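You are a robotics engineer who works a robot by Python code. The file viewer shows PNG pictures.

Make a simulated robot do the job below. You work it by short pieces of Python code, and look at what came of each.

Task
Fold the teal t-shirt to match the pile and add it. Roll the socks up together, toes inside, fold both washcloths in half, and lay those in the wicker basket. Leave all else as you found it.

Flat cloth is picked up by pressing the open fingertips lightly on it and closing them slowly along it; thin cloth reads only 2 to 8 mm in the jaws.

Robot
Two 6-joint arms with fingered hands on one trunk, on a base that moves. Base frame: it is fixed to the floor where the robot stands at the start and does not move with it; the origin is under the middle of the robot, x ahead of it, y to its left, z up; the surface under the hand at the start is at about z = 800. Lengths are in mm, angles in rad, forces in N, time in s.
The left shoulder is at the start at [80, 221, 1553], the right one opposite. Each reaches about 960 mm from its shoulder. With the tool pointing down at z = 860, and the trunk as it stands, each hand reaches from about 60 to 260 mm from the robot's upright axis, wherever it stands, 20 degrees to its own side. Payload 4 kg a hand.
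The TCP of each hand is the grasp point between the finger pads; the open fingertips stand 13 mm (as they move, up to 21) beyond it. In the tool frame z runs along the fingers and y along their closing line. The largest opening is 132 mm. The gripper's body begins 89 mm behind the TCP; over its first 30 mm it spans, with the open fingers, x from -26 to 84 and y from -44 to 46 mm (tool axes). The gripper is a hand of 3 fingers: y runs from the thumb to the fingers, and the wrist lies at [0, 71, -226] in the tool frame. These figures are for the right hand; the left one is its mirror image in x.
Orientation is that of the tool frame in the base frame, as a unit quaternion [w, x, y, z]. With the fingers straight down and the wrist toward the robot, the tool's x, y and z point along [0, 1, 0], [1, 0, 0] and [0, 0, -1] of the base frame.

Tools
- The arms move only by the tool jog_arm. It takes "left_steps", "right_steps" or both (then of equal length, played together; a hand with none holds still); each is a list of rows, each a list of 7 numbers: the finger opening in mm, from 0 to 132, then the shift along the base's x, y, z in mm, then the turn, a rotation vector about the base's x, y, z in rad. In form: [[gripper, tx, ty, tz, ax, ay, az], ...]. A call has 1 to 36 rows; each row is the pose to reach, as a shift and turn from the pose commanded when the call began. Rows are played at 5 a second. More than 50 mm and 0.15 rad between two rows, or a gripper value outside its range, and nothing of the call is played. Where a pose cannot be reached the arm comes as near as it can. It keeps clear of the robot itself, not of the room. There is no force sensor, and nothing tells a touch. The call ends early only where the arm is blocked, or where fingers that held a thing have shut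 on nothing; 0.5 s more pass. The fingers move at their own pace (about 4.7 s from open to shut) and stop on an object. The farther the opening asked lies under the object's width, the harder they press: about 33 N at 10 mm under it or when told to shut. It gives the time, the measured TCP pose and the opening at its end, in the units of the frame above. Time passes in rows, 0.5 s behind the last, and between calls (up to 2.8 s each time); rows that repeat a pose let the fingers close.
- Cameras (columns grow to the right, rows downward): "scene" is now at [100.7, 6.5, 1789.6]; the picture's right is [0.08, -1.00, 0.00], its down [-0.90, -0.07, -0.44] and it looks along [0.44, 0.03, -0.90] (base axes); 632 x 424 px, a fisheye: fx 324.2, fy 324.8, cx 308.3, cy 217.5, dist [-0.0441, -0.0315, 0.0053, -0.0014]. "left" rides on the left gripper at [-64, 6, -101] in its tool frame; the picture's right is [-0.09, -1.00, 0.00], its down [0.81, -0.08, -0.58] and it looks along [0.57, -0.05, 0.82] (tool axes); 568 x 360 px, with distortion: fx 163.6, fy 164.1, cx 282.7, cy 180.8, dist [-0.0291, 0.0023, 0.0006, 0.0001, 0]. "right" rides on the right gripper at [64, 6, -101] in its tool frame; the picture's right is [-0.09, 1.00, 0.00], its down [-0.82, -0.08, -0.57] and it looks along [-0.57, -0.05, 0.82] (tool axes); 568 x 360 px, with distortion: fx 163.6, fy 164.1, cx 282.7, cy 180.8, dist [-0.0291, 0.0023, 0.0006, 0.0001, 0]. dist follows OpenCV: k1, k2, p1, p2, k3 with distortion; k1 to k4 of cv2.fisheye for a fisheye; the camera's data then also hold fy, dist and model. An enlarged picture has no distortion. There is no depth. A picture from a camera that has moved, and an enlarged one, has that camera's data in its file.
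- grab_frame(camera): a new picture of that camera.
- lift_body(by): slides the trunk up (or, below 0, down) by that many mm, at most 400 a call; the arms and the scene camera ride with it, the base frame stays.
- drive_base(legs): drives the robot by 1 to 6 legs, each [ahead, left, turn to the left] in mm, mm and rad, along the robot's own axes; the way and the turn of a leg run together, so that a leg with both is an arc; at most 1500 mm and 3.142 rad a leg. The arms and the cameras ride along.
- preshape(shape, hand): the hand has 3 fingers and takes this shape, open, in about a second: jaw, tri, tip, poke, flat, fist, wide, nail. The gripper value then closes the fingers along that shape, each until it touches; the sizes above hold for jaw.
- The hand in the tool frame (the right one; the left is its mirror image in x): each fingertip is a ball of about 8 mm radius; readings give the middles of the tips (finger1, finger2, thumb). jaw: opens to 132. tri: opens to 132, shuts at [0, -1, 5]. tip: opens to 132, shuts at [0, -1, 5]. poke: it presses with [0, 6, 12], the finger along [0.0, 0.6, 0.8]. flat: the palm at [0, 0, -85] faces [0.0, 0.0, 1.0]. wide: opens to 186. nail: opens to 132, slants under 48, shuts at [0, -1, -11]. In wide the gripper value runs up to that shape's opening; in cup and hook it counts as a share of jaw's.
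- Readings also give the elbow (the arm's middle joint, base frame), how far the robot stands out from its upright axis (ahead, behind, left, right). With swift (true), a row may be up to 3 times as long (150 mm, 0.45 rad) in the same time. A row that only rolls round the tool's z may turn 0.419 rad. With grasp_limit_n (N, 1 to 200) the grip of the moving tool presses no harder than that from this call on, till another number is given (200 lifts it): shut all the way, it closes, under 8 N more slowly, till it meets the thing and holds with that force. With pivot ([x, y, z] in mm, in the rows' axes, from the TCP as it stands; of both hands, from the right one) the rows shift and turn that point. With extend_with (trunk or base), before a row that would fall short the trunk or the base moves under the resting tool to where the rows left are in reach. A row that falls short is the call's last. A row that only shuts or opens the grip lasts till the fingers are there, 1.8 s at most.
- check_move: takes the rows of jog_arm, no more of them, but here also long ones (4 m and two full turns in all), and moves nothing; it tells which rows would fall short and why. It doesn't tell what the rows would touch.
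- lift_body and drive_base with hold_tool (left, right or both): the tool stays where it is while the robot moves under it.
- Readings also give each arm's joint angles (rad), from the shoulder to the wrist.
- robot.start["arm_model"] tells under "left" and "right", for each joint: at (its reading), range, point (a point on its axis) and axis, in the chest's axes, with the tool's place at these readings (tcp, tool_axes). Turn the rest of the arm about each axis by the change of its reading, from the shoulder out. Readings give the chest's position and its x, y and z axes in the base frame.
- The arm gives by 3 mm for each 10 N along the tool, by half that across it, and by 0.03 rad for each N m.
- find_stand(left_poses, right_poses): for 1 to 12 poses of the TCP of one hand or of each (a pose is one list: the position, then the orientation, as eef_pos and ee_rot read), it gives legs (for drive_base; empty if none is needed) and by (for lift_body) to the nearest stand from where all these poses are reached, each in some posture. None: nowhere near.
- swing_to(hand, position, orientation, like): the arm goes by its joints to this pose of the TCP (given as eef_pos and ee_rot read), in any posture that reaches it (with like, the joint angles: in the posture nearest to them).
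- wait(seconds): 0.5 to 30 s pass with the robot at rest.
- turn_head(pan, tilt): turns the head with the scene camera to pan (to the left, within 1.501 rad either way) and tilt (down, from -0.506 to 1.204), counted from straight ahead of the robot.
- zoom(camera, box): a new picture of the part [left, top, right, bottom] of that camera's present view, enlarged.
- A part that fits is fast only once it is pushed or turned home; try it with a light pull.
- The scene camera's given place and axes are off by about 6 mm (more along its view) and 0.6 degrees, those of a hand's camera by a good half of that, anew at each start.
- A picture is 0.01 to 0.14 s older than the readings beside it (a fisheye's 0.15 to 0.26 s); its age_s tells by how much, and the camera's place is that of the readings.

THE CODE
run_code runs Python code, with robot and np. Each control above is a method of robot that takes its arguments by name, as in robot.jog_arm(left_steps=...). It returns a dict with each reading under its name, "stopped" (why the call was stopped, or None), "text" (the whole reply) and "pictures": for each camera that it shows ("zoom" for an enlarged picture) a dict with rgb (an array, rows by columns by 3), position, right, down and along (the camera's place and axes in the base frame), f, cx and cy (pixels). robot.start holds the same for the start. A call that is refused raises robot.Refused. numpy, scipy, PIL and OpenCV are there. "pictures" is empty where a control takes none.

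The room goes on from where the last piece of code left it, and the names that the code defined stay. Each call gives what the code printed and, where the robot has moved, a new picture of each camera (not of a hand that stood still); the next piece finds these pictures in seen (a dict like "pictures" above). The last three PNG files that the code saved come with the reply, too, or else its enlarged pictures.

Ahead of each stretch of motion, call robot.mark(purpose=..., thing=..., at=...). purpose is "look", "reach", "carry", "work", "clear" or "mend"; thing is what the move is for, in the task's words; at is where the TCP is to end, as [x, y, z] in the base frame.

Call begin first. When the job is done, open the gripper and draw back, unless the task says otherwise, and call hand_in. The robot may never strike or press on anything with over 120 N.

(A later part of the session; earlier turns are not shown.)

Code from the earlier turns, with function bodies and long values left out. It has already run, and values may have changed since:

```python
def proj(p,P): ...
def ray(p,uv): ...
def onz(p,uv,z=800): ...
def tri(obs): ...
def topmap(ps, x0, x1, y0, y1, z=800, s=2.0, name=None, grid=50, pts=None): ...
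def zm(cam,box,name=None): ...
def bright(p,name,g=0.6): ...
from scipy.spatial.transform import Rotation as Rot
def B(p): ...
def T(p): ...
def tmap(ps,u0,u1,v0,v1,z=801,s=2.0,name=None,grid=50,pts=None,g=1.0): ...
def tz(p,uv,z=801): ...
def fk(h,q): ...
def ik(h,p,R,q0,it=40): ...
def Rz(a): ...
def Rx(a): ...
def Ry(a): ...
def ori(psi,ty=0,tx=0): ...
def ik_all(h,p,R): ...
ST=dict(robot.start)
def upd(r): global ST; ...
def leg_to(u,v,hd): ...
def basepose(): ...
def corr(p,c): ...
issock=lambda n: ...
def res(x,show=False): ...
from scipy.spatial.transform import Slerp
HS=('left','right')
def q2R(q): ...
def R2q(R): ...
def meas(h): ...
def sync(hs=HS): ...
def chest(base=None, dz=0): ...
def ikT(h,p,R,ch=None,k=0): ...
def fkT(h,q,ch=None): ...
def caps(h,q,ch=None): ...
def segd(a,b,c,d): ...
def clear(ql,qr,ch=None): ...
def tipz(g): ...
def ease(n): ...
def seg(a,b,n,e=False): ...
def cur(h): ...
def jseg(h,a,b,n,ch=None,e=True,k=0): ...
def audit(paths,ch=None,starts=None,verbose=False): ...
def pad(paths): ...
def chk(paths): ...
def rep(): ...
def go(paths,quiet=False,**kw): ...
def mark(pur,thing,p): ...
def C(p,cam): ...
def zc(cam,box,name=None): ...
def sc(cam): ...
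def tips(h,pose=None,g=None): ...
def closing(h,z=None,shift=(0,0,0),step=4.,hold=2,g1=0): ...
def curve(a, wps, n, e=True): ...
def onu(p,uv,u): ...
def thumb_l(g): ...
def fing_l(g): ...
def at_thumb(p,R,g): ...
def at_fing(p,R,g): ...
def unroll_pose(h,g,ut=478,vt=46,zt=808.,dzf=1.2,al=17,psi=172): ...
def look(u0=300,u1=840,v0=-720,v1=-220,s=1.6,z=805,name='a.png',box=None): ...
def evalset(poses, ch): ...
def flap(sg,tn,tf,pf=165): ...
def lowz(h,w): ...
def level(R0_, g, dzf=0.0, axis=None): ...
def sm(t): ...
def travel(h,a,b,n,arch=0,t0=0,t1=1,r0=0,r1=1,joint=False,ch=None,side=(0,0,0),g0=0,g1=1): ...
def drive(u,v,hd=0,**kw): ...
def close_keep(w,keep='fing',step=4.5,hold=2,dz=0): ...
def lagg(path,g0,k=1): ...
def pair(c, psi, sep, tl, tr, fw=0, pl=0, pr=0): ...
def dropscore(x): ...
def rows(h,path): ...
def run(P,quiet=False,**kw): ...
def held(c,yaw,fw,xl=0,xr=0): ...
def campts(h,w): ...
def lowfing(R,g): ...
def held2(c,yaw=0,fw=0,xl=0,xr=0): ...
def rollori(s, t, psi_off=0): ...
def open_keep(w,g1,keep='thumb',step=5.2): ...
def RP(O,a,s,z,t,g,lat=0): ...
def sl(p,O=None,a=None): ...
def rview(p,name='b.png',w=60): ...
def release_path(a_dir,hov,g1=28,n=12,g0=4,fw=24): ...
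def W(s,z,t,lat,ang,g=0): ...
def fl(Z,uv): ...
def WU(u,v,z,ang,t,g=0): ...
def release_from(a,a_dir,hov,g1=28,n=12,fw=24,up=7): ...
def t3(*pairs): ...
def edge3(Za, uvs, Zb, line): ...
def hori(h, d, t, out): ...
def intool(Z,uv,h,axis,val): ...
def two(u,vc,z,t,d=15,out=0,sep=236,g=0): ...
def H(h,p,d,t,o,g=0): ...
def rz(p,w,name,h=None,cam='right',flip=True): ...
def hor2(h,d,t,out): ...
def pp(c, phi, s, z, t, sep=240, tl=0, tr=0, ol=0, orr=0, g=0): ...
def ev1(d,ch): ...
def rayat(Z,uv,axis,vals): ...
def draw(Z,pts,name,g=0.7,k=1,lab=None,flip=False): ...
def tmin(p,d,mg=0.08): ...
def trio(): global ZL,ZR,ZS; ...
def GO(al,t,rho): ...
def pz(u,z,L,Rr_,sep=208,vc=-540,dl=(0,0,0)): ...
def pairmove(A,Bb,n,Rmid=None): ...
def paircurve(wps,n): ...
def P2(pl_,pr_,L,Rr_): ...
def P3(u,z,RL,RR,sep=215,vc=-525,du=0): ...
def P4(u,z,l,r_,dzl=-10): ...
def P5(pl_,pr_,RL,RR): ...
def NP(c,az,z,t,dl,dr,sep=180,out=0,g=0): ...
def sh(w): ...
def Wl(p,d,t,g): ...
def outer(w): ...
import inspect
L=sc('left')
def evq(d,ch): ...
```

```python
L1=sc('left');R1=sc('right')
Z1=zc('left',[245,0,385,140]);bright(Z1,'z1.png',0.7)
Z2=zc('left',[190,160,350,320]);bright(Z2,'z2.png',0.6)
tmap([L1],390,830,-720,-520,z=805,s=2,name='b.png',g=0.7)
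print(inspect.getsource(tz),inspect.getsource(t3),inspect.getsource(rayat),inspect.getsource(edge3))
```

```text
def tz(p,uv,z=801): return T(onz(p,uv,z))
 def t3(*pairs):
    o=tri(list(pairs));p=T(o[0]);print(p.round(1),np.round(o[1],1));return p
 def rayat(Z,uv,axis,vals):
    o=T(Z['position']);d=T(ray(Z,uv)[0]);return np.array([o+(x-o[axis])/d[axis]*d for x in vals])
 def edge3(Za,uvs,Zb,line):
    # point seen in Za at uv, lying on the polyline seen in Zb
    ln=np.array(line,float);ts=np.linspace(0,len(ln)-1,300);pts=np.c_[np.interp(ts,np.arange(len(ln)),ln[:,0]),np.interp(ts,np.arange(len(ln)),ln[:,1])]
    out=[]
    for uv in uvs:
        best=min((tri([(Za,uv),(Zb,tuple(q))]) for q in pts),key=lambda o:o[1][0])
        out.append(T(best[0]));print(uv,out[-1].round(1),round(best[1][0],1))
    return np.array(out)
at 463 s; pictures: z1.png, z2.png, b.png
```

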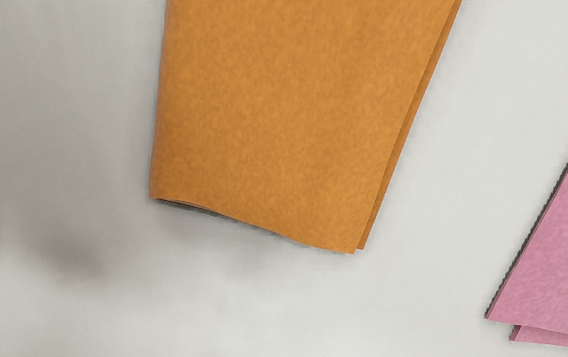

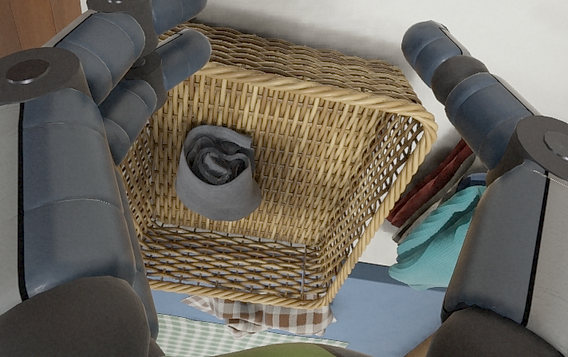

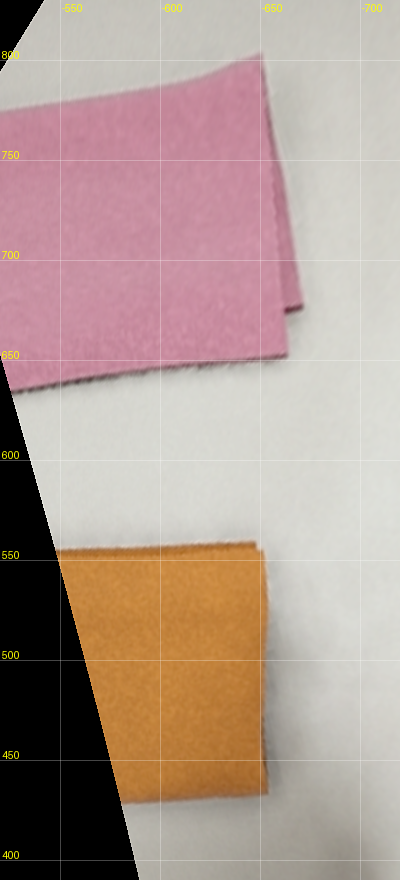

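```python
AZ=2.5
Ro={'left':Rz(AZ)@hor2('left',5,-3,2),'right':Rz(AZ)@hor2('right',-7,-3,2)}
nose=lambda v:422+(-395-v)*0.043
th={'left':np.array([nose(-424)+29,-424,845.]),'right':np.array([nose(-624)+29,-624,845.])}
H={h:at_thumb(th[h],Ro[h],34) for h in HS}
P={}
P['left']=curve(cur('left'),[((450,-500,925),Ro['left'],45),H['left']],14)
Rm=Slerp([0,1],Rot.from_matrix([cur('right')[1],Ro['right']]))(0.7).as_matrix()
P['right']=curve(cur('right'),[((480,-720,965),Rm,34),H['right']],14)
audit(P)
```

```text
left n 14 step 28 mm 0.014 rad, dq 0.08, margin 0.34, |j6|min 0.93 bad []
right n 14 step 37 mm 0.073 rad, dq 0.13, margin 0.19, |j6|min 1.13 bad []
arm clearance 76 at 0
at 463 s; pictures: none, as the robot has not moved
```

```python
mark('reach','orange washcloth',(H['left'][0]+H['right'][0])/2)
r=run(P)
La=sc('left');Ra=sc('right')
tmap([La],380,600,-560,-360,z=807,s=3,name='a.png',g=0.7,pts=tips('left'))
tmap([Ra],380,600,-690,-490,z=807,s=3,name='b.png',g=0.7,pts=tips('right'))
```

```text
["left joints allow a turn about the tool's z of: [0.349, -1.571]", "right joints allow a turn about the tool's z of: [1.222, -0.524]"]
left pos [ 426.7 -424.9  848.2] err [0.2 2.4 0.5] rot err [ 0.002  0.001 -0.003] gap 35.3 [[-13.0, 25.0, 5.1], [12.6, 24.8, 6.1], [-0.4, -26.5, 4.4]]
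right pos [ 435.3 -618.9  849.3] err [0.3 3.3 1.5] rot err [-0.004 -0.001 -0.001] gap 33.1 [[12.1, 24.2, 6.2], [-11.7, 26.1, 5.2], [0.4, -26.5, 3.8]]
t 467.0 chest z 1447.4 base [ 9.89740e+01 -5.66054e+02  4.00000e-03]
at 467 s; pictures: scene, right, left, a.png, b.png
```

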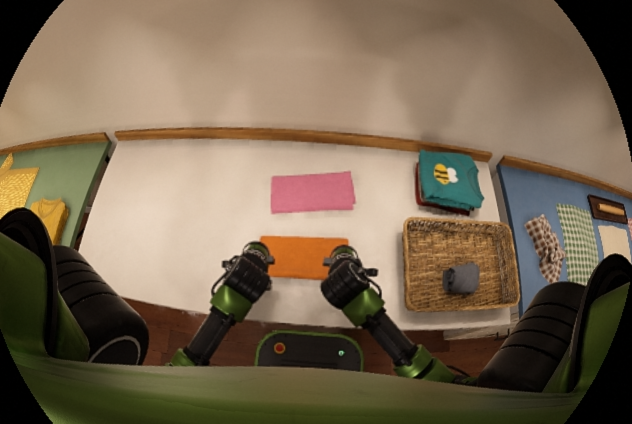

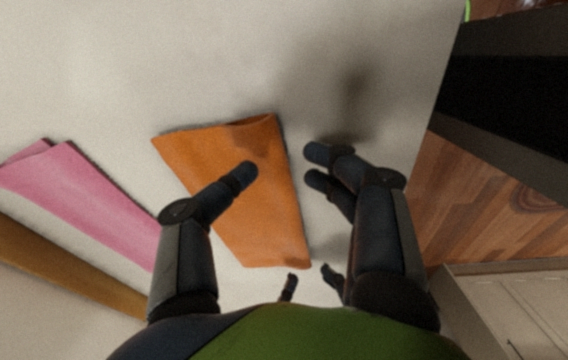

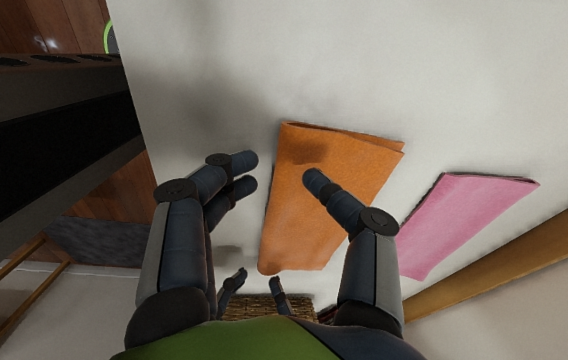

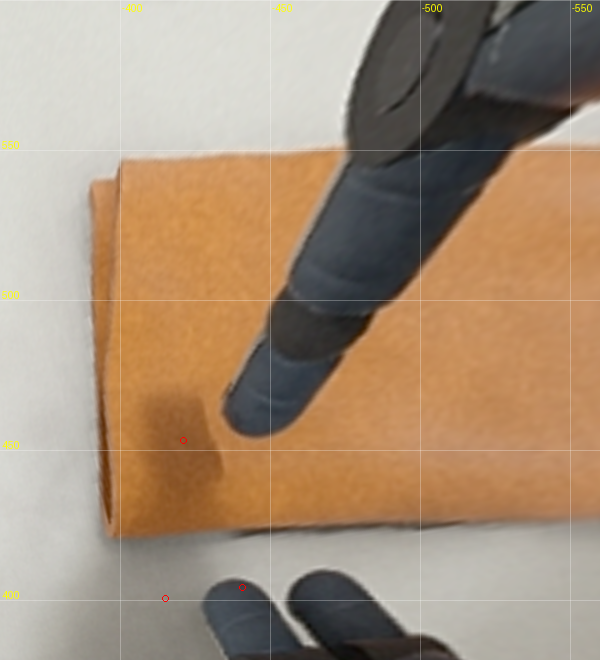

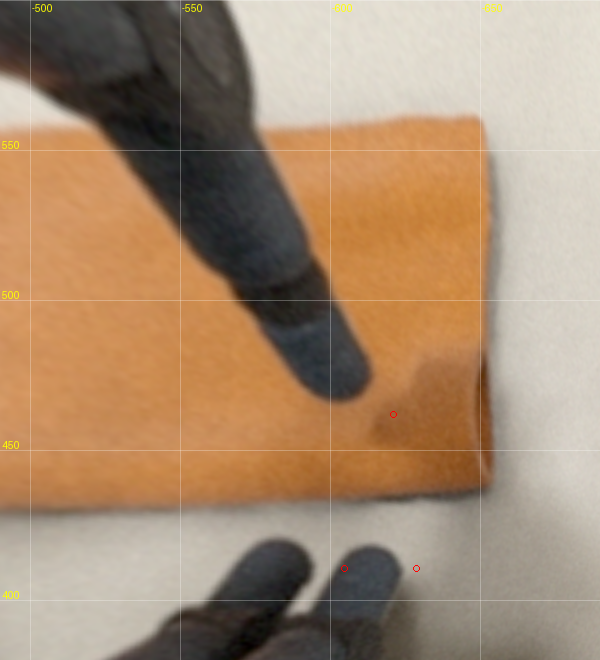

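```python
th={'left':np.array([453.,-424,812.]),'right':np.array([463.5,-624,811.2])}
D={h:at_thumb(th[h],Ro[h],34) for h in HS}
P={h:seg(cur(h),D[h],5,True) for h in HS}
mark('reach','orange washcloth',(D['left'][0]+D['right'][0])/2)
r=run(P)
for h in HS:print(tips(h).round(1))
Zl=zc('left',[200,90,360,250]);bright(Zl,'zl.png',0.7)
Zr=zc('right',[205,90,365,250]);bright(Zr,'zr.png',0.7)
```

```text
["left joints allow a turn about the tool's z of: [0.349, -1.745]", "right joints allow a turn about the tool's z of: [1.396, -0.524]"]
left pos [ 427.5 -425.3  817. ] err [0.2 1.9 2.3] rot err [-0.    -0.006 -0.003] gap 34.9 [[-13.0, 25.0, 5.1], [12.6, 24.8, 6.1], [-0.4, -26.5, 4.4]]
right pos [ 437.9 -619.2  817. ] err [0.2 2.9 3. ] rot err [-0.005 -0.007 -0.001] gap 33.5 [[12.1, 24.2, 6.2], [-11.7, 26.1, 5.2], [0.4, -26.5, 3.8]]
t 468.6 chest z 1447.6 base [ 9.89740e+01 -5.66054e+02  4.00000e-03]
[[ 401.5 -415.8  810. ]
 [ 404.9 -441.2  810.1]
 [ 454.  -421.7  814.1]]
[[ 413.2 -629.1  809. ]
 [ 413.1 -605.3  810.8]
 [ 464.5 -621.6  814.6]]
at 469 s; pictures: scene, right, left, zl.png, zr.png
```

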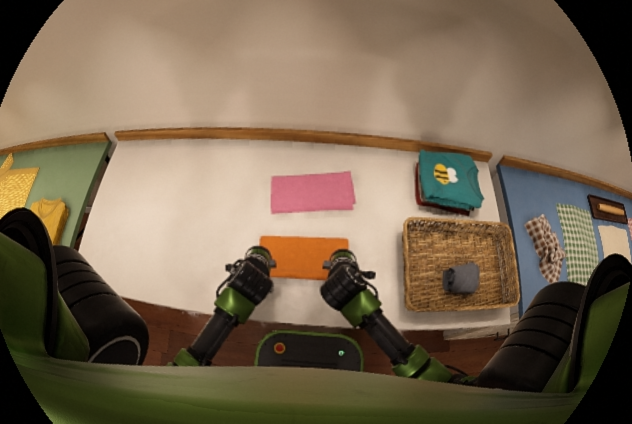

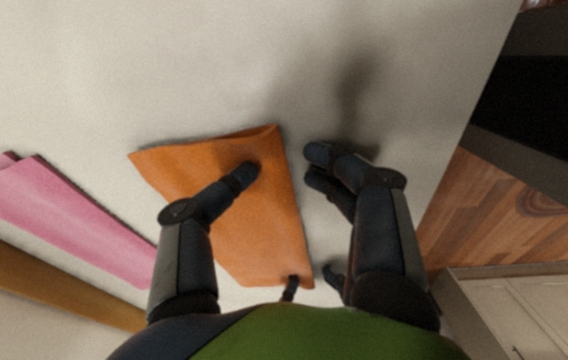

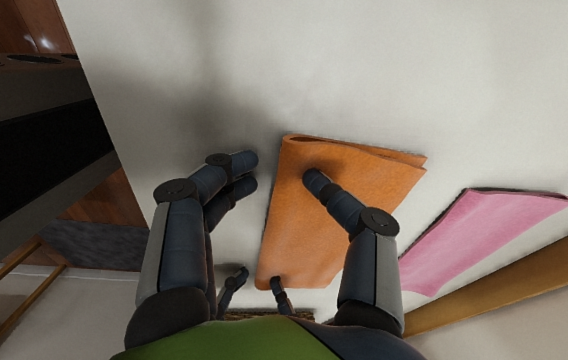

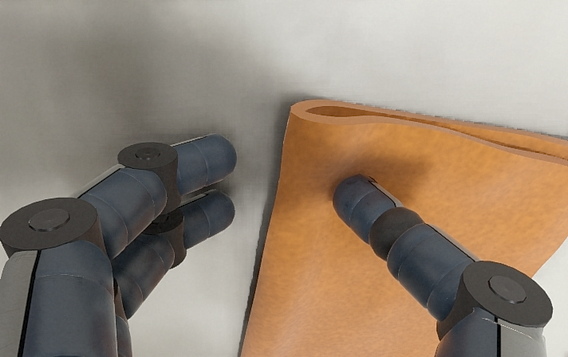

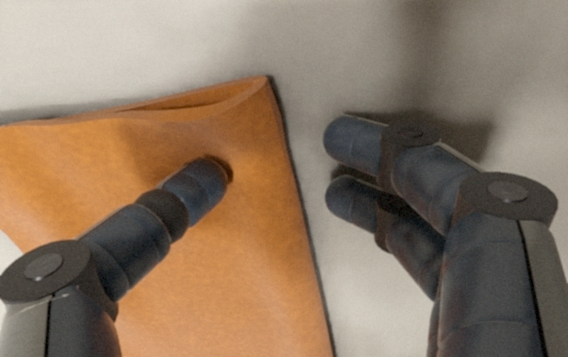

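```python
P={h:close_keep(cur(h),'thumb',step=4.5,hold=2,dz=0) for h in HS}
mark('reach','orange washcloth',(P['left'][-1][0]+P['right'][-1][0])/2)
r=run(P)
for h in HS:print(tips(h).round(1))
Zl=zc('left',[200,90,360,250]);bright(Zl,'zl.png',0.7)
Zr=zc('right',[205,90,365,250]);bright(Zr,'zr.png',0.7)
```

```text
["left joints allow a turn about the tool's z of: [0.175, -1.745]", "right joints allow a turn about the tool's z of: [1.571, -0.524]"]
left pos [ 444.  -422.9  816.3] err [-0.2  2.1  0.7] rot err [-0.001  0.001 -0.003] gap 13.7 [[-12.8, 8.8, 1.7], [12.0, 8.7, 2.2], [-0.3, -5.8, -1.6]]
right pos [ 454.4 -620.3  816.9] err [-0.3  3.2  2.1] rot err [-0.005  0.    -0.001] gap 15.8 [[12.3, 9.2, 3.0], [-11.8, 8.2, 2.0], [-0.2, -8.4, -0.5]]
t 470.6 chest z 1447.4 base [ 9.89740e+01 -5.66054e+02  4.00000e-03]
[[ 433.7 -411.4  813.7]
 [ 437.  -436.   814.2]
 [ 449.6 -421.8  818.2]]
[[ 444.4 -631.7  813. ]
 [ 447.2 -607.8  814.9]
 [ 462.7 -620.7  817.8]]
at 471 s; pictures: scene, right, left, zl.png, zr.png
```

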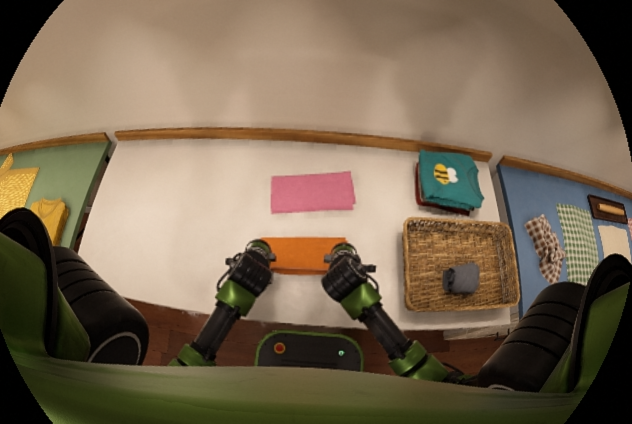

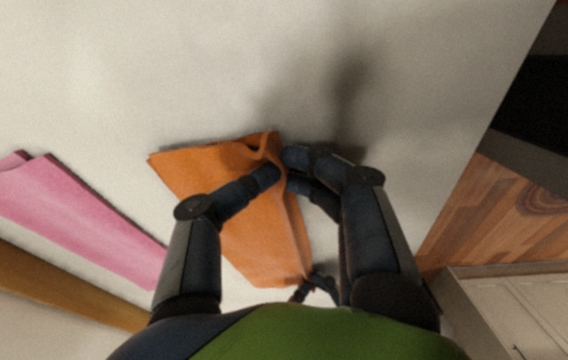

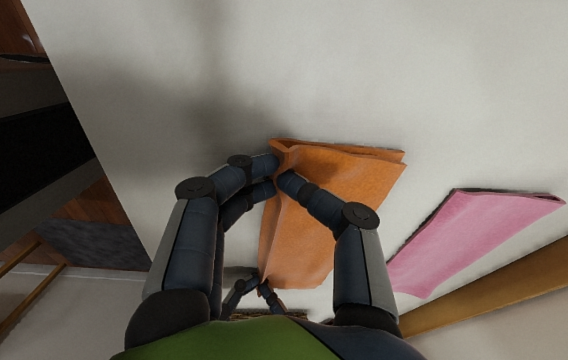

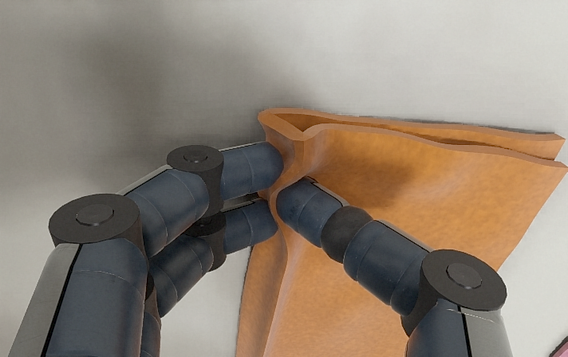

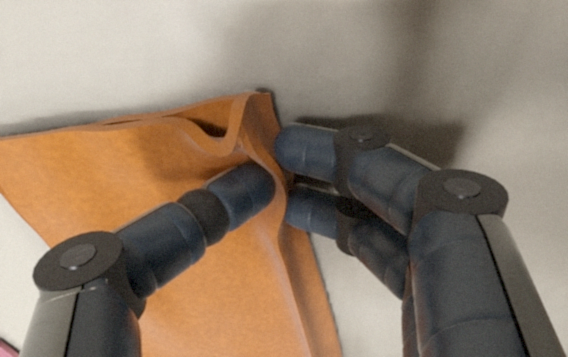

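```python
S2=sc('scene')
Zb=zc('scene',[395,195,530,330]);bright(Zb,'zb.png',0.7)
tmap([S2,Zb],320,640,-1210,-780,z=809,s=2.2,name='a.png',g=0.7)
tmap([S2,Zb],320,640,-1210,-780,z=886,s=2.2,name='b.png',g=0.7)
```

```text
at 471 s; pictures: zb.png, a.png, b.png
```

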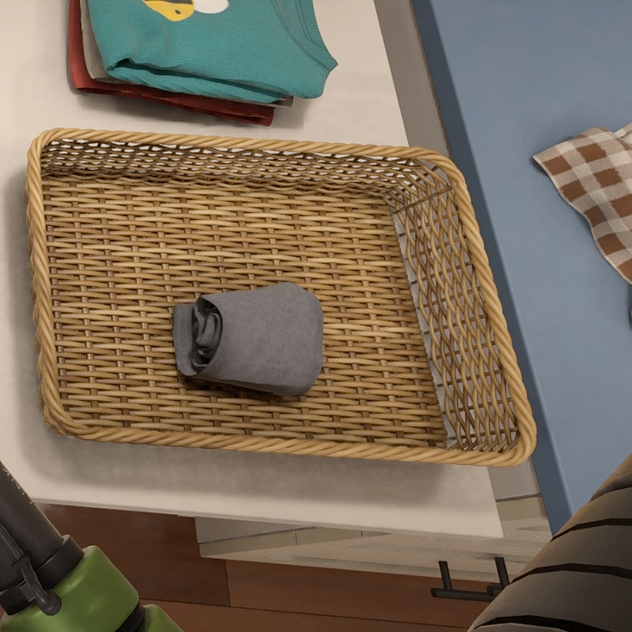

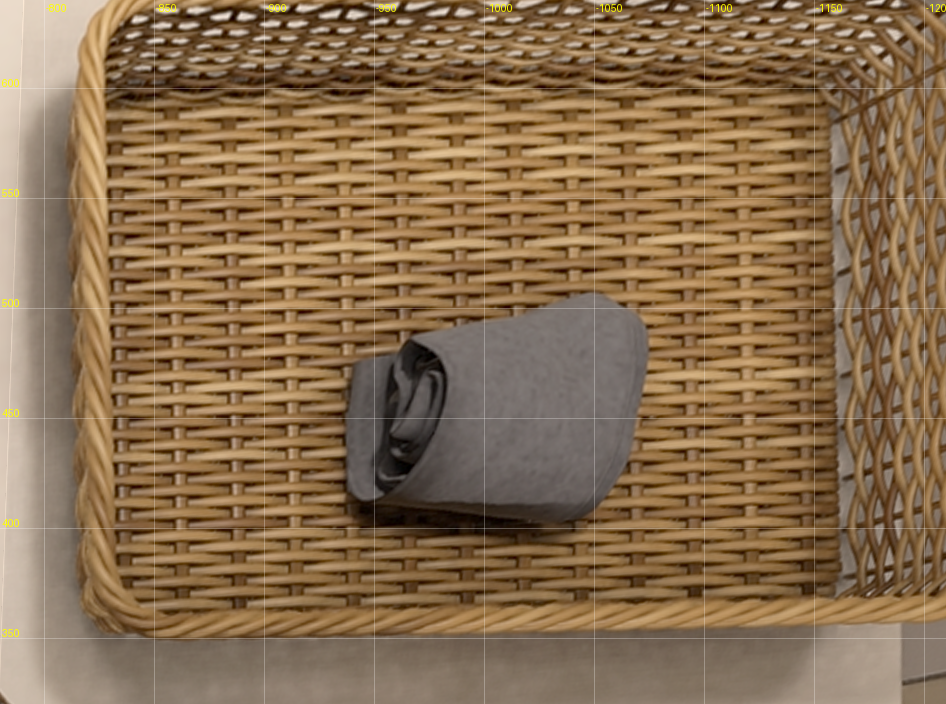

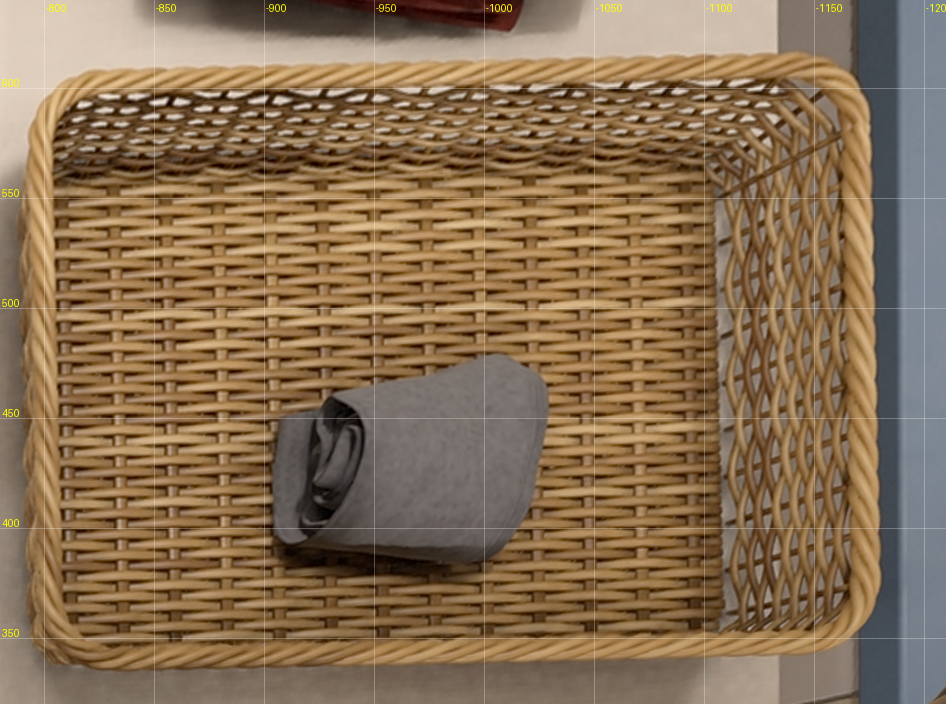

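```python
A0={h:cur(h) for h in HS}
c0=(A0['left'][0]+A0['right'][0])/2;dv=A0['left'][0]-A0['right'][0];SEP=np.linalg.norm(dv[:2]);print(c0,SEP,np.degrees(np.arctan2(-dv[0],dv[1])))
W=[NP((c0[0]+12,c0[1]),2.8,850,-3,5,-7,SEP,2),NP((520,c0[1]),2.2,935,-3,5,-7,SEP,2),NP((570,c0[1]),1.3,1062,-3,5,-7,SEP,2)]
P=paircurve(W,14);audit(P)
mark('carry','orange washcloth',[570,c0[1],1062])
r=run(P)
Zl=sc('left');Zr=sc('right')
```

```text
[ 449.40179675 -524.23526495  815.17101444] 198.73756036747153 3.018159415712918
left n 14 step 25 mm 0.003 rad, dq 0.07, margin 0.14, |j6|min 0.89 bad []
right n 14 step 25 mm 0.003 rad, dq 0.06, margin 0.31, |j6|min 1.04 bad []
arm clearance 84 at 13
["left joints allow a turn about the tool's z of: [0.0, -0.873]", "right joints allow a turn about the tool's z of: [0.698, -0.349]"]
left pos [ 568.4 -422.3 1061.6] err [ 0.6  2.6 -0.4] rot err [-0.003  0.004  0.001] gap 13.7 [[-12.8, 8.8, 1.7], [12.0, 8.7, 2.2], [-0.3, -5.8, -1.6]]
right pos [ 573.2 -620.5 1062.9] err [1.  3.1 0.9] rot err [-0.006 -0.001  0.004] gap 15.8 [[12.3, 9.2, 3.0], [-11.8, 8.2, 2.0], [-0.2, -8.4, -0.5]]
t 473.9 chest z 1447.4 base [ 9.89740e+01 -5.66054e+02  4.00000e-03]
at 474 s; pictures: scene, right, left
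```

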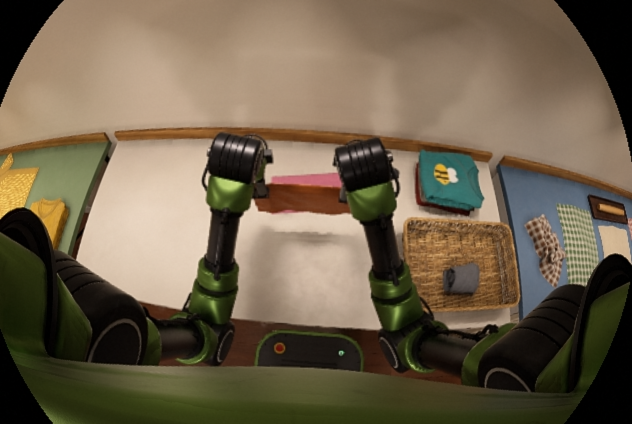

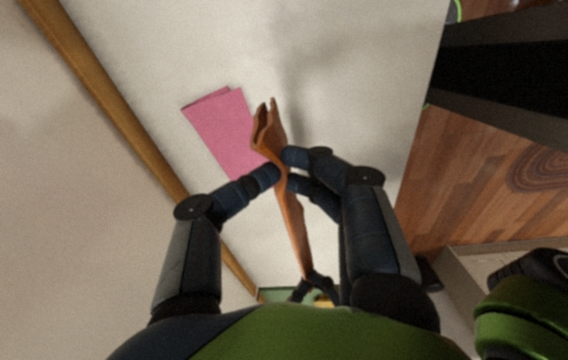

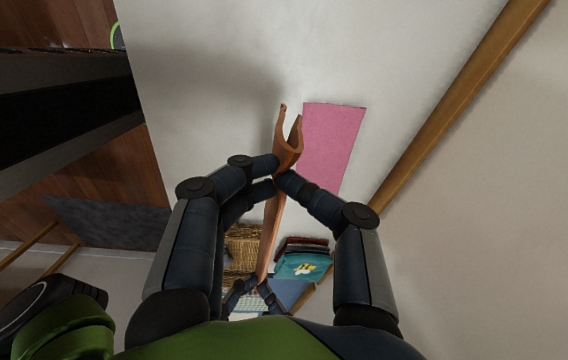

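```python
Zl=zc('left',[240,90,340,190]);bright(Zl,'zl.png',0.7)
Zr=zc('right',[220,85,320,185]);bright(Zr,'zr.png',0.7)
Zs=zc('scene',[235,140,375,280]);bright(Zs,'zs.png',0.7)
```

```text
at 476 s; pictures: zl.png, zr.png, zs.png
```

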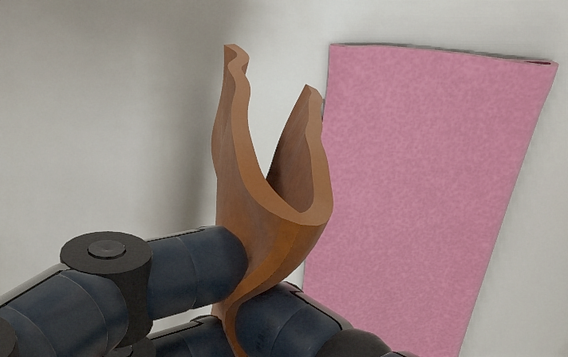

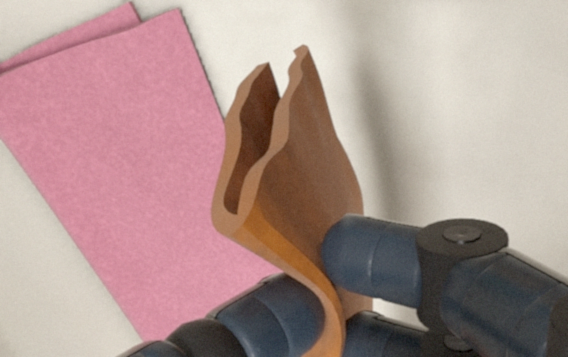

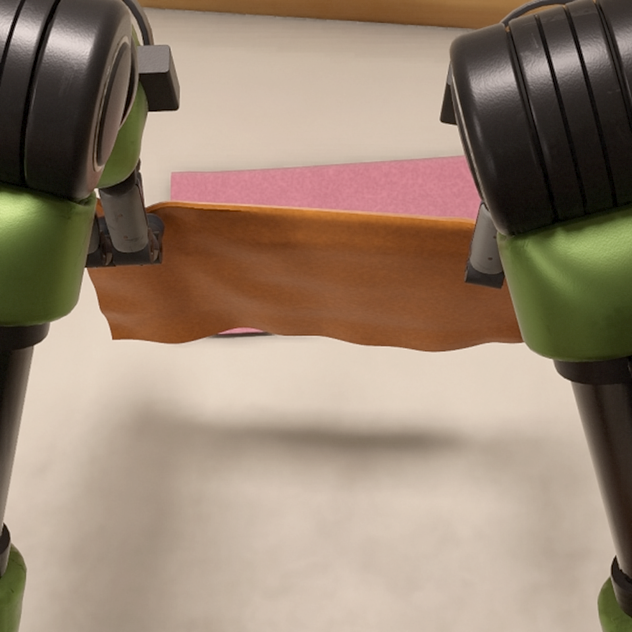

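```python
p=t3((Zl,(228,46)),(Zs,(112,338)))
print(rayat(Zl,(310,86),2,[930,940,950,960,970]).round(0))
print(rayat(Zr,(303,47),2,[910,920,930,940]).round(0))
print(rayat(Zr,(266,65),2,[930,940,950,960,970]).round(0))
for uv in[(170,343),(240,328),(300,335),(370,345),(435,351),(520,342)]:print(uv,rayat(Zs,uv,2,[915,925,935]).round(0).tolist())
print(rayat(Zs,(320,212),0,[565,570,575]).round(0))
```

```text
[ 556.7 -397.   933.9] [1.9 1.9]
[[ 591. -407.  930.]
 [ 589. -405.  940.]
 [ 587. -402.  950.]
 [ 586. -400.  960.]
 [ 584. -397.  970.]]
[[ 585. -649.  910.]
 [ 584. -651.  920.]
 [ 582. -652.  930.]
 [ 581. -654.  940.]]
[[ 597. -649.  930.]
 [ 595. -651.  940.]
 [ 594. -652.  950.]
 [ 592. -654.  960.]
 [ 590. -656.  970.]]
(170, 343) [[564.0, -428.0, 915.0], [559.0, -429.0, 925.0], [554.0, -431.0, 935.0]]
(240, 328) [[578.0, -469.0, 915.0], [573.0, -470.0, 925.0], [568.0, -471.0, 935.0]]
(300, 335) [[576.0, -506.0, 915.0], [571.0, -507.0, 925.0], [566.0, -508.0, 935.0]]
(370, 345) [[573.0, -549.0, 915.0], [568.0, -550.0, 925.0], [563.0, -550.0, 935.0]]
(435, 351) [[573.0, -589.0, 915.0], [568.0, -589.0, 925.0], [563.0, -588.0, 935.0]]
(520, 342) [[583.0, -641.0, 915.0], [578.0, -640.0, 925.0], [573.0, -639.0, 935.0]]
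[[ 565. -521. 1078.]
 [ 570. -520. 1070.]
 [ 575. -520. 1062.]]
at 476 s; pictures: none, as the robot has not moved
```

```python
mark('carry','orange washcloth',[570,-920,1062])
r=drive(100,-965,0);rep()
S3=sc('scene');Zs=zc('scene',[235,140,415,320]);bright(Zs,'zs.png',0.7)
Ll=sc('left');Rr=sc('right')
tmap([Ll],330,630,-1200,-780,z=809,s=2,name='a.png',g=0.7)
tmap([Rr],330,630,-1200,-780,z=809,s=2,name='b.png',g=0.7)
```

```text
None base [ 1.02526e+02 -9.64599e+02  1.00000e-03]
left pos [ 569.8 -823.3 1062.3] err [0. 0. 0.] rot err [0. 0. 0.] gap 13.7 [[-12.8, 8.8, 1.7], [12.0, 8.7, 2.2], [-0.3, -5.8, -1.6]]
right pos [  573.5 -1021.   1062.9] err [0. 0. 0.] rot err [0. 0. 0.] gap 15.8 [[13.2, 7.4, 3.1], [-11.8, 8.2, 2.0], [-0.2, -8.4, -0.5]]
t 478.9 chest z 1447.4 base [ 1.02526e+02 -9.64599e+02  1.00000e-03]
at 479 s; pictures: scene, right, left, zs.png, a.png, b.png
```

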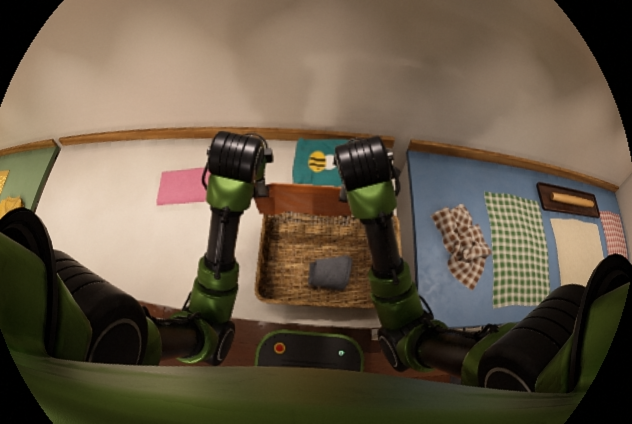

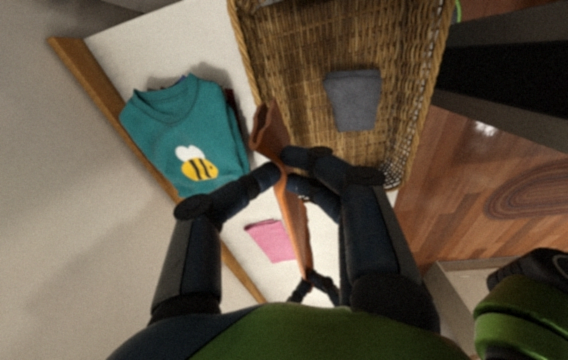

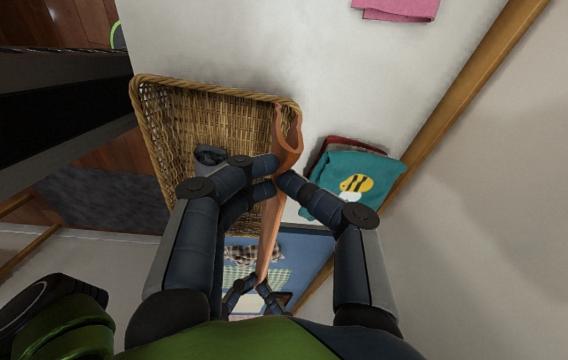

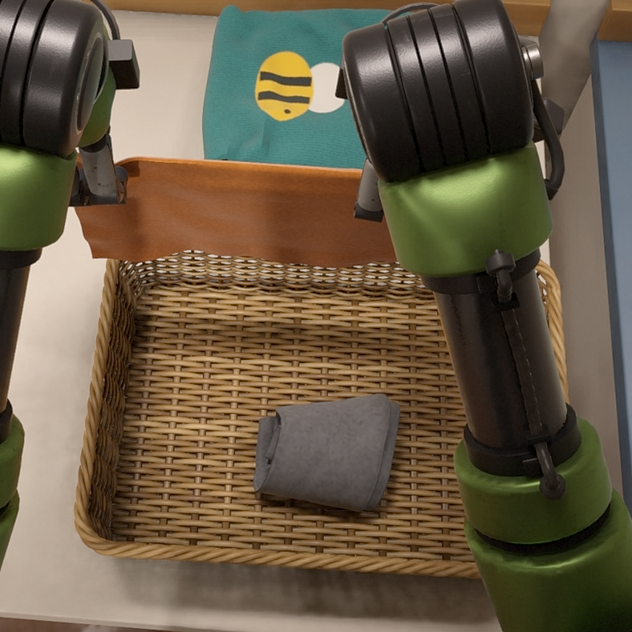

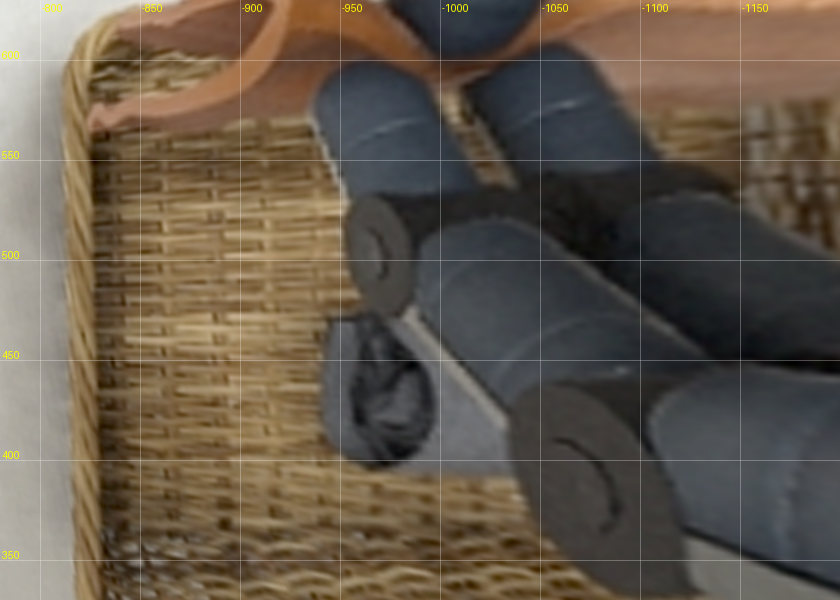

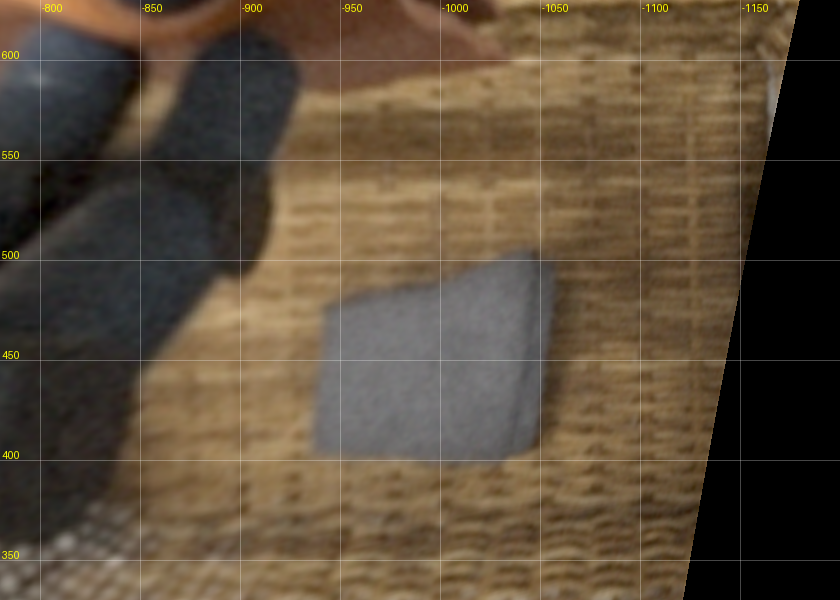

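```python
N=lambda u,z,t=-3,v=-998,az=1.0:NP((u,v),az,z,t,5,-7,SEP,2)
P=paircurve([N(566,1040,v=-975),N(566,990),N(586,954)],11);audit(P)
mark('carry','orange washcloth',[586,-998,954])
r=run(P)
Zl=zc('left',[230,70,350,190]);bright(Zl,'zl.png',0.6)
Zr=zc('right',[210,70,330,190]);bright(Zr,'zr.png',0.6)
Zs=zc('scene',[255,160,405,310]);bright(Zs,'zs.png',0.7)
```

```text
left n 11 step 19 mm 0.001 rad, dq 0.05, margin 0.16, |j6|min 1.31 bad []
right n 11 step 19 mm 0.002 rad, dq 0.06, margin 0.22, |j6|min 1.27 bad []
arm clearance 82 at 0
["left joints allow a turn about the tool's z of: [0.349, -1.222]", "right joints allow a turn about the tool's z of: [1.222, -0.175]"]
left pos [ 584.2 -898.7  954. ] err [-0.1 -0.   0. ] rot err [-0.003  0.004  0.003] gap 13.7 [[-12.8, 8.8, 1.7], [12.0, 8.7, 2.2], [-0.3, -5.8, -1.6]]
right pos [  587.8 -1096.5   953.7] err [ 0.1  0.9 -0.3] rot err [-0.006 -0.     0.005] gap 15.8 [[13.2, 7.4, 3.1], [-11.8, 8.2, 2.0], [-0.2, -8.4, -0.5]]
t 481.5 chest z 1447.4 base [ 1.02526e+02 -9.64599e+02  1.00000e-03]
at 482 s; pictures: scene, right, left, zl.png, zr.png, zs.png
```

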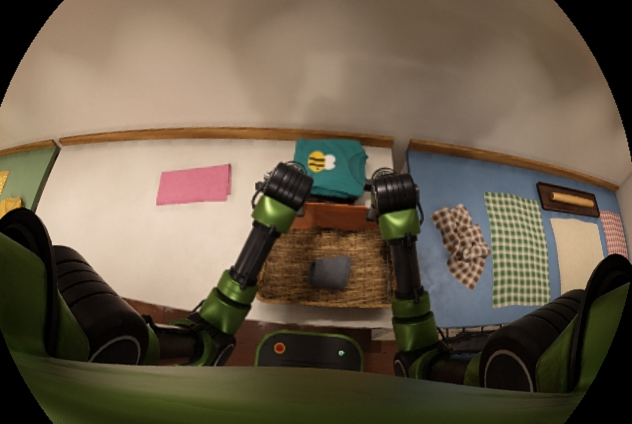

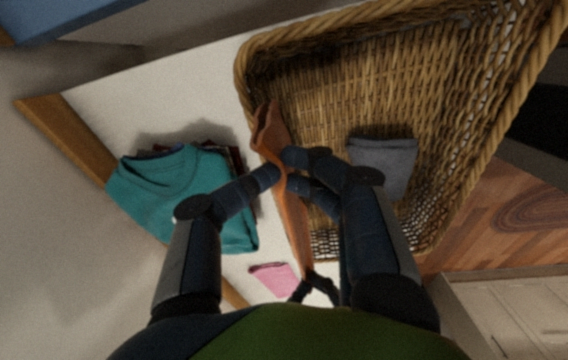

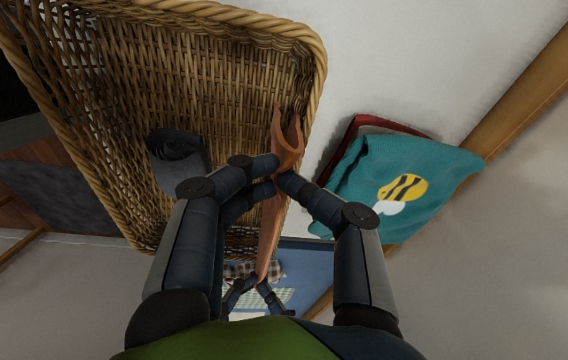

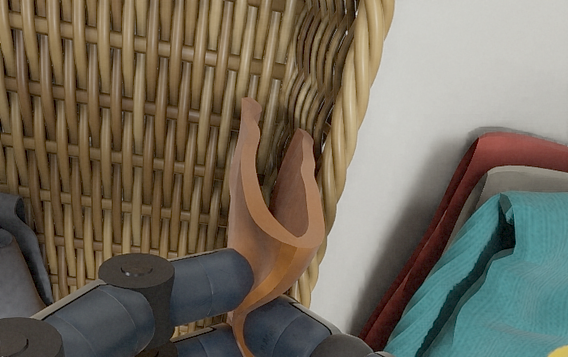

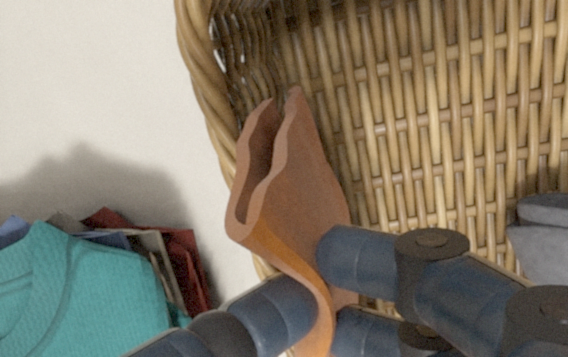

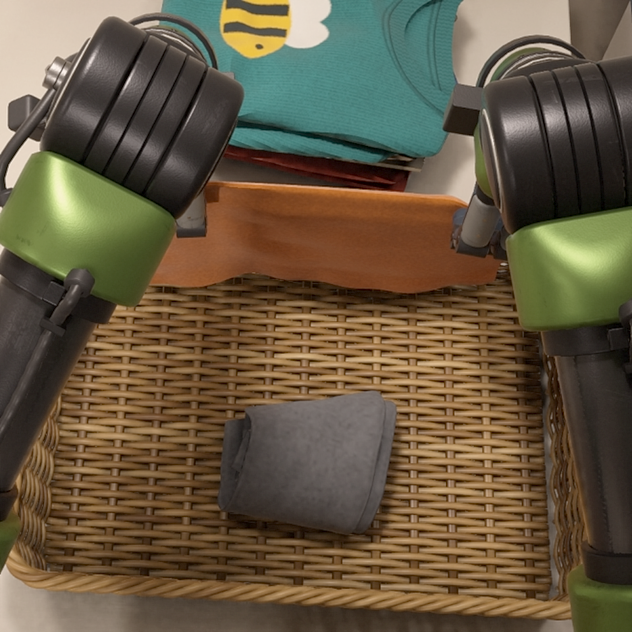

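```python
p=t3((Zr,(296,88)),(Zs,(497,279)))
for uv in[(190,287),(255,273),(330,285),(420,293),(497,279)]:print(uv,rayat(Zs,uv,2,[812,822,832]).round(0).tolist())
print(rayat(Zl,(247,98),2,[812,822,832]).round(0).tolist())
print(rayat(Zl,(302,131),2,[835,845,855]).round(0).tolist())
print(rayat(Zr,(296,88),2,[812,822,832]).round(0).tolist())
print(rayat(Zr,(270,99),2,[835,845,855]).round(0).tolist())
print('floor edge',tz(Zl,(290,20),809).round(0),tz(Zl,(280,100),809).round(0),tz(Zr,(300,40),809).round(0))
```

```text
[  598.5 -1127.6   820.8] [0.6 0.6]
(190, 287) [[577.0, -903.0, 812.0], [573.0, -903.0, 822.0], [568.0, -904.0, 832.0]]
(255, 273) [[592.0, -950.0, 812.0], [588.0, -950.0, 822.0], [583.0, -950.0, 832.0]]
(330, 285) [[587.0, -1006.0, 812.0], [583.0, -1006.0, 822.0], [578.0, -1005.0, 832.0]]
(420, 293) [[586.0, -1073.0, 812.0], [582.0, -1071.0, 822.0], [577.0, -1070.0, 832.0]]
(497, 279) [[602.0, -1130.0, 812.0], [597.0, -1128.0, 822.0], [593.0, -1126.0, 832.0]]
[[578.0, -876.0, 812.0], [578.0, -874.0, 822.0], [577.0, -872.0, 832.0]]
[[603.0, -879.0, 835.0], [601.0, -877.0, 845.0], [599.0, -875.0, 855.0]]
[[600.0, -1126.0, 812.0], [599.0, -1127.0, 822.0], [597.0, -1129.0, 832.0]]
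[[609.0, -1127.0, 835.0], [607.0, -1129.0, 845.0], [605.0, -1131.0, 855.0]]
floor edge [[ 591. -843.  809.]] [[ 594. -874.  809.]] [[  594. -1144.   809.]]
at 482 s; pictures: none, as the robot has not moved
```

```python
P=paircurve([N(589,945),N(578,935),N(571,922,-6),N(561,909,-10),N(547,894,-14)],10);audit(P)
mark('carry','orange washcloth',[547,-998,894])
r=run(P)
Zl=zc('left',[220,50,380,210]);bright(Zl,'zl.png',0.6)
Zr=zc('right',[185,50,345,210]);bright(Zr,'zr.png',0.6)
Zs=zc('scene',[255,160,405,310]);bright(Zs,'zs.png',0.7)
```

```text
left n 10 step 10 mm 0.039 rad, dq 0.06, margin 0.39, |j6|min 0.98 bad []
right n 10 step 10 mm 0.039 rad, dq 0.07, margin 0.23, |j6|min 0.87 bad []
arm clearance 84 at 0
["left joints allow a turn about the tool's z of: [0.349, -1.571]", "right joints allow a turn about the tool's z of: [1.745, -0.175]"]
left pos [ 544.9 -898.2  893.8] err [-0.4  0.5 -0.2] rot err [-0.002  0.003 -0.002] gap 13.3 [[-12.8, 8.8, 1.7], [12.0, 8.7, 2.2], [-0.3, -5.8, -1.6]]
right pos [  548.3 -1096.2   894. ] err [-0.4  1.1  0. ] rot err [-0.003 -0.002  0.007] gap 15.5 [[13.2, 7.4, 3.1], [-11.8, 8.2, 2.0], [-0.2, -8.4, -0.5]]
t 484.3 chest z 1447.4 base [ 1.02526e+02 -9.64599e+02  1.00000e-03]
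at 484 s; pictures: scene, right, left, zl.png, zr.png, zs.png
```

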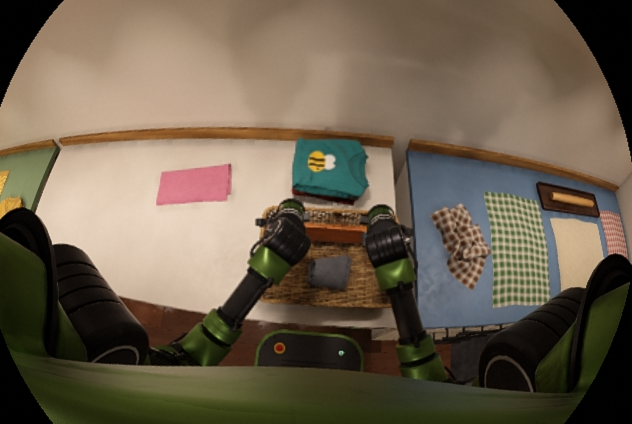

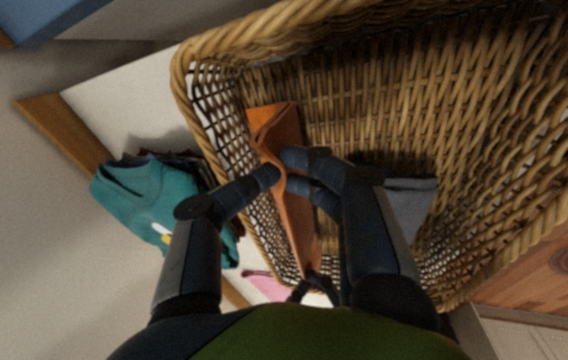

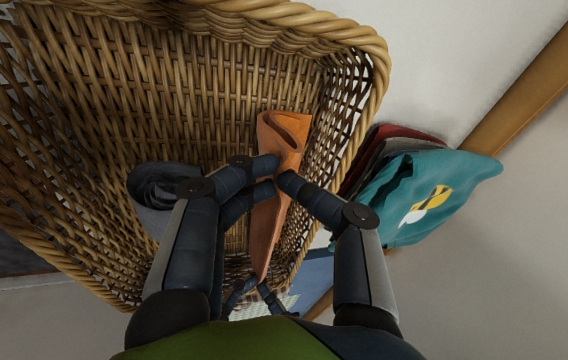

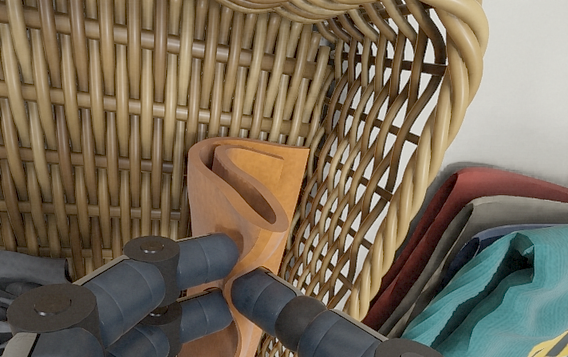

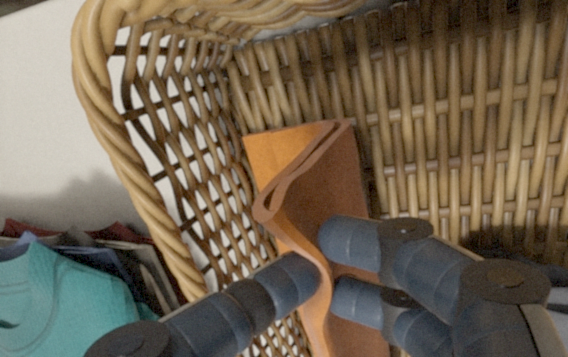

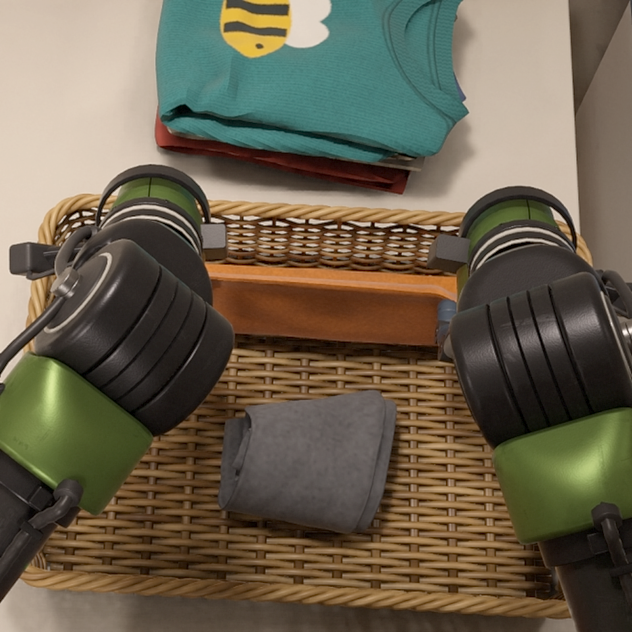

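```python
P=paircurve([N(525,867,-21),N(504,841,-27)],8);audit(P)
for h in HS:print(campts(h,P[h][-1]).round(0).tolist())
mark('carry','orange washcloth',[504,-998,841])
r=run(P)
Zl=zc('left',[220,70,400,250]);bright(Zl,'zl.png',0.6)
Zr=zc('right',[165,70,345,250]);bright(Zr,'zr.png',0.6)
Zs=zc('scene',[255,160,405,310]);bright(Zs,'zs.png',0.7)
```

```text
left n 8 step 11 mm 0.038 rad, dq 0.10, margin 0.58, |j6|min 0.82 bad []
right n 8 step 11 mm 0.038 rad, dq 0.12, margin 0.49, |j6|min 0.57 bad []
arm clearance 85 at 0
[[468.0, -840.0, 922.0], [453.0, -839.0, 951.0], [436.0, -844.0, 906.0], [421.0, -843.0, 935.0], [466.0, -808.0, 919.0], [451.0, -807.0, 949.0], [434.0, -811.0, 903.0], [419.0, -810.0, 933.0]]
[[472.0, -1157.0, 921.0], [457.0, -1158.0, 950.0], [440.0, -1153.0, 905.0], [425.0, -1155.0, 934.0], [469.0, -1190.0, 918.0], [454.0, -1191.0, 947.0], [437.0, -1186.0, 902.0], [422.0, -1187.0, 931.0]]
["left joints allow a turn about the tool's z of: [0.524, -5.236]", "right joints allow a turn about the tool's z of: [5.585, -0.175]"]
left pos [ 501.6 -898.3  841.3] err [-0.7  0.3  0.3] rot err [-0.003  0.003 -0.001] gap 13.3 [[-12.8, 8.8, 1.7], [12.0, 8.7, 2.2], [-0.3, -5.8, -1.6]]
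right pos [  505.2 -1096.4   841.4] err [-0.5  1.   0.4] rot err [0.    0.001 0.001] gap 15.1 [[11.4, 8.0, 2.2], [-12.4, 8.7, 1.2], [0.0, -9.5, 0.6]]
t 486.5 chest z 1447.4 base [ 1.02526e+02 -9.64599e+02  1.00000e-03]
at 486 s; pictures: scene, right, left, zl.png, zr.png, zs.png
```

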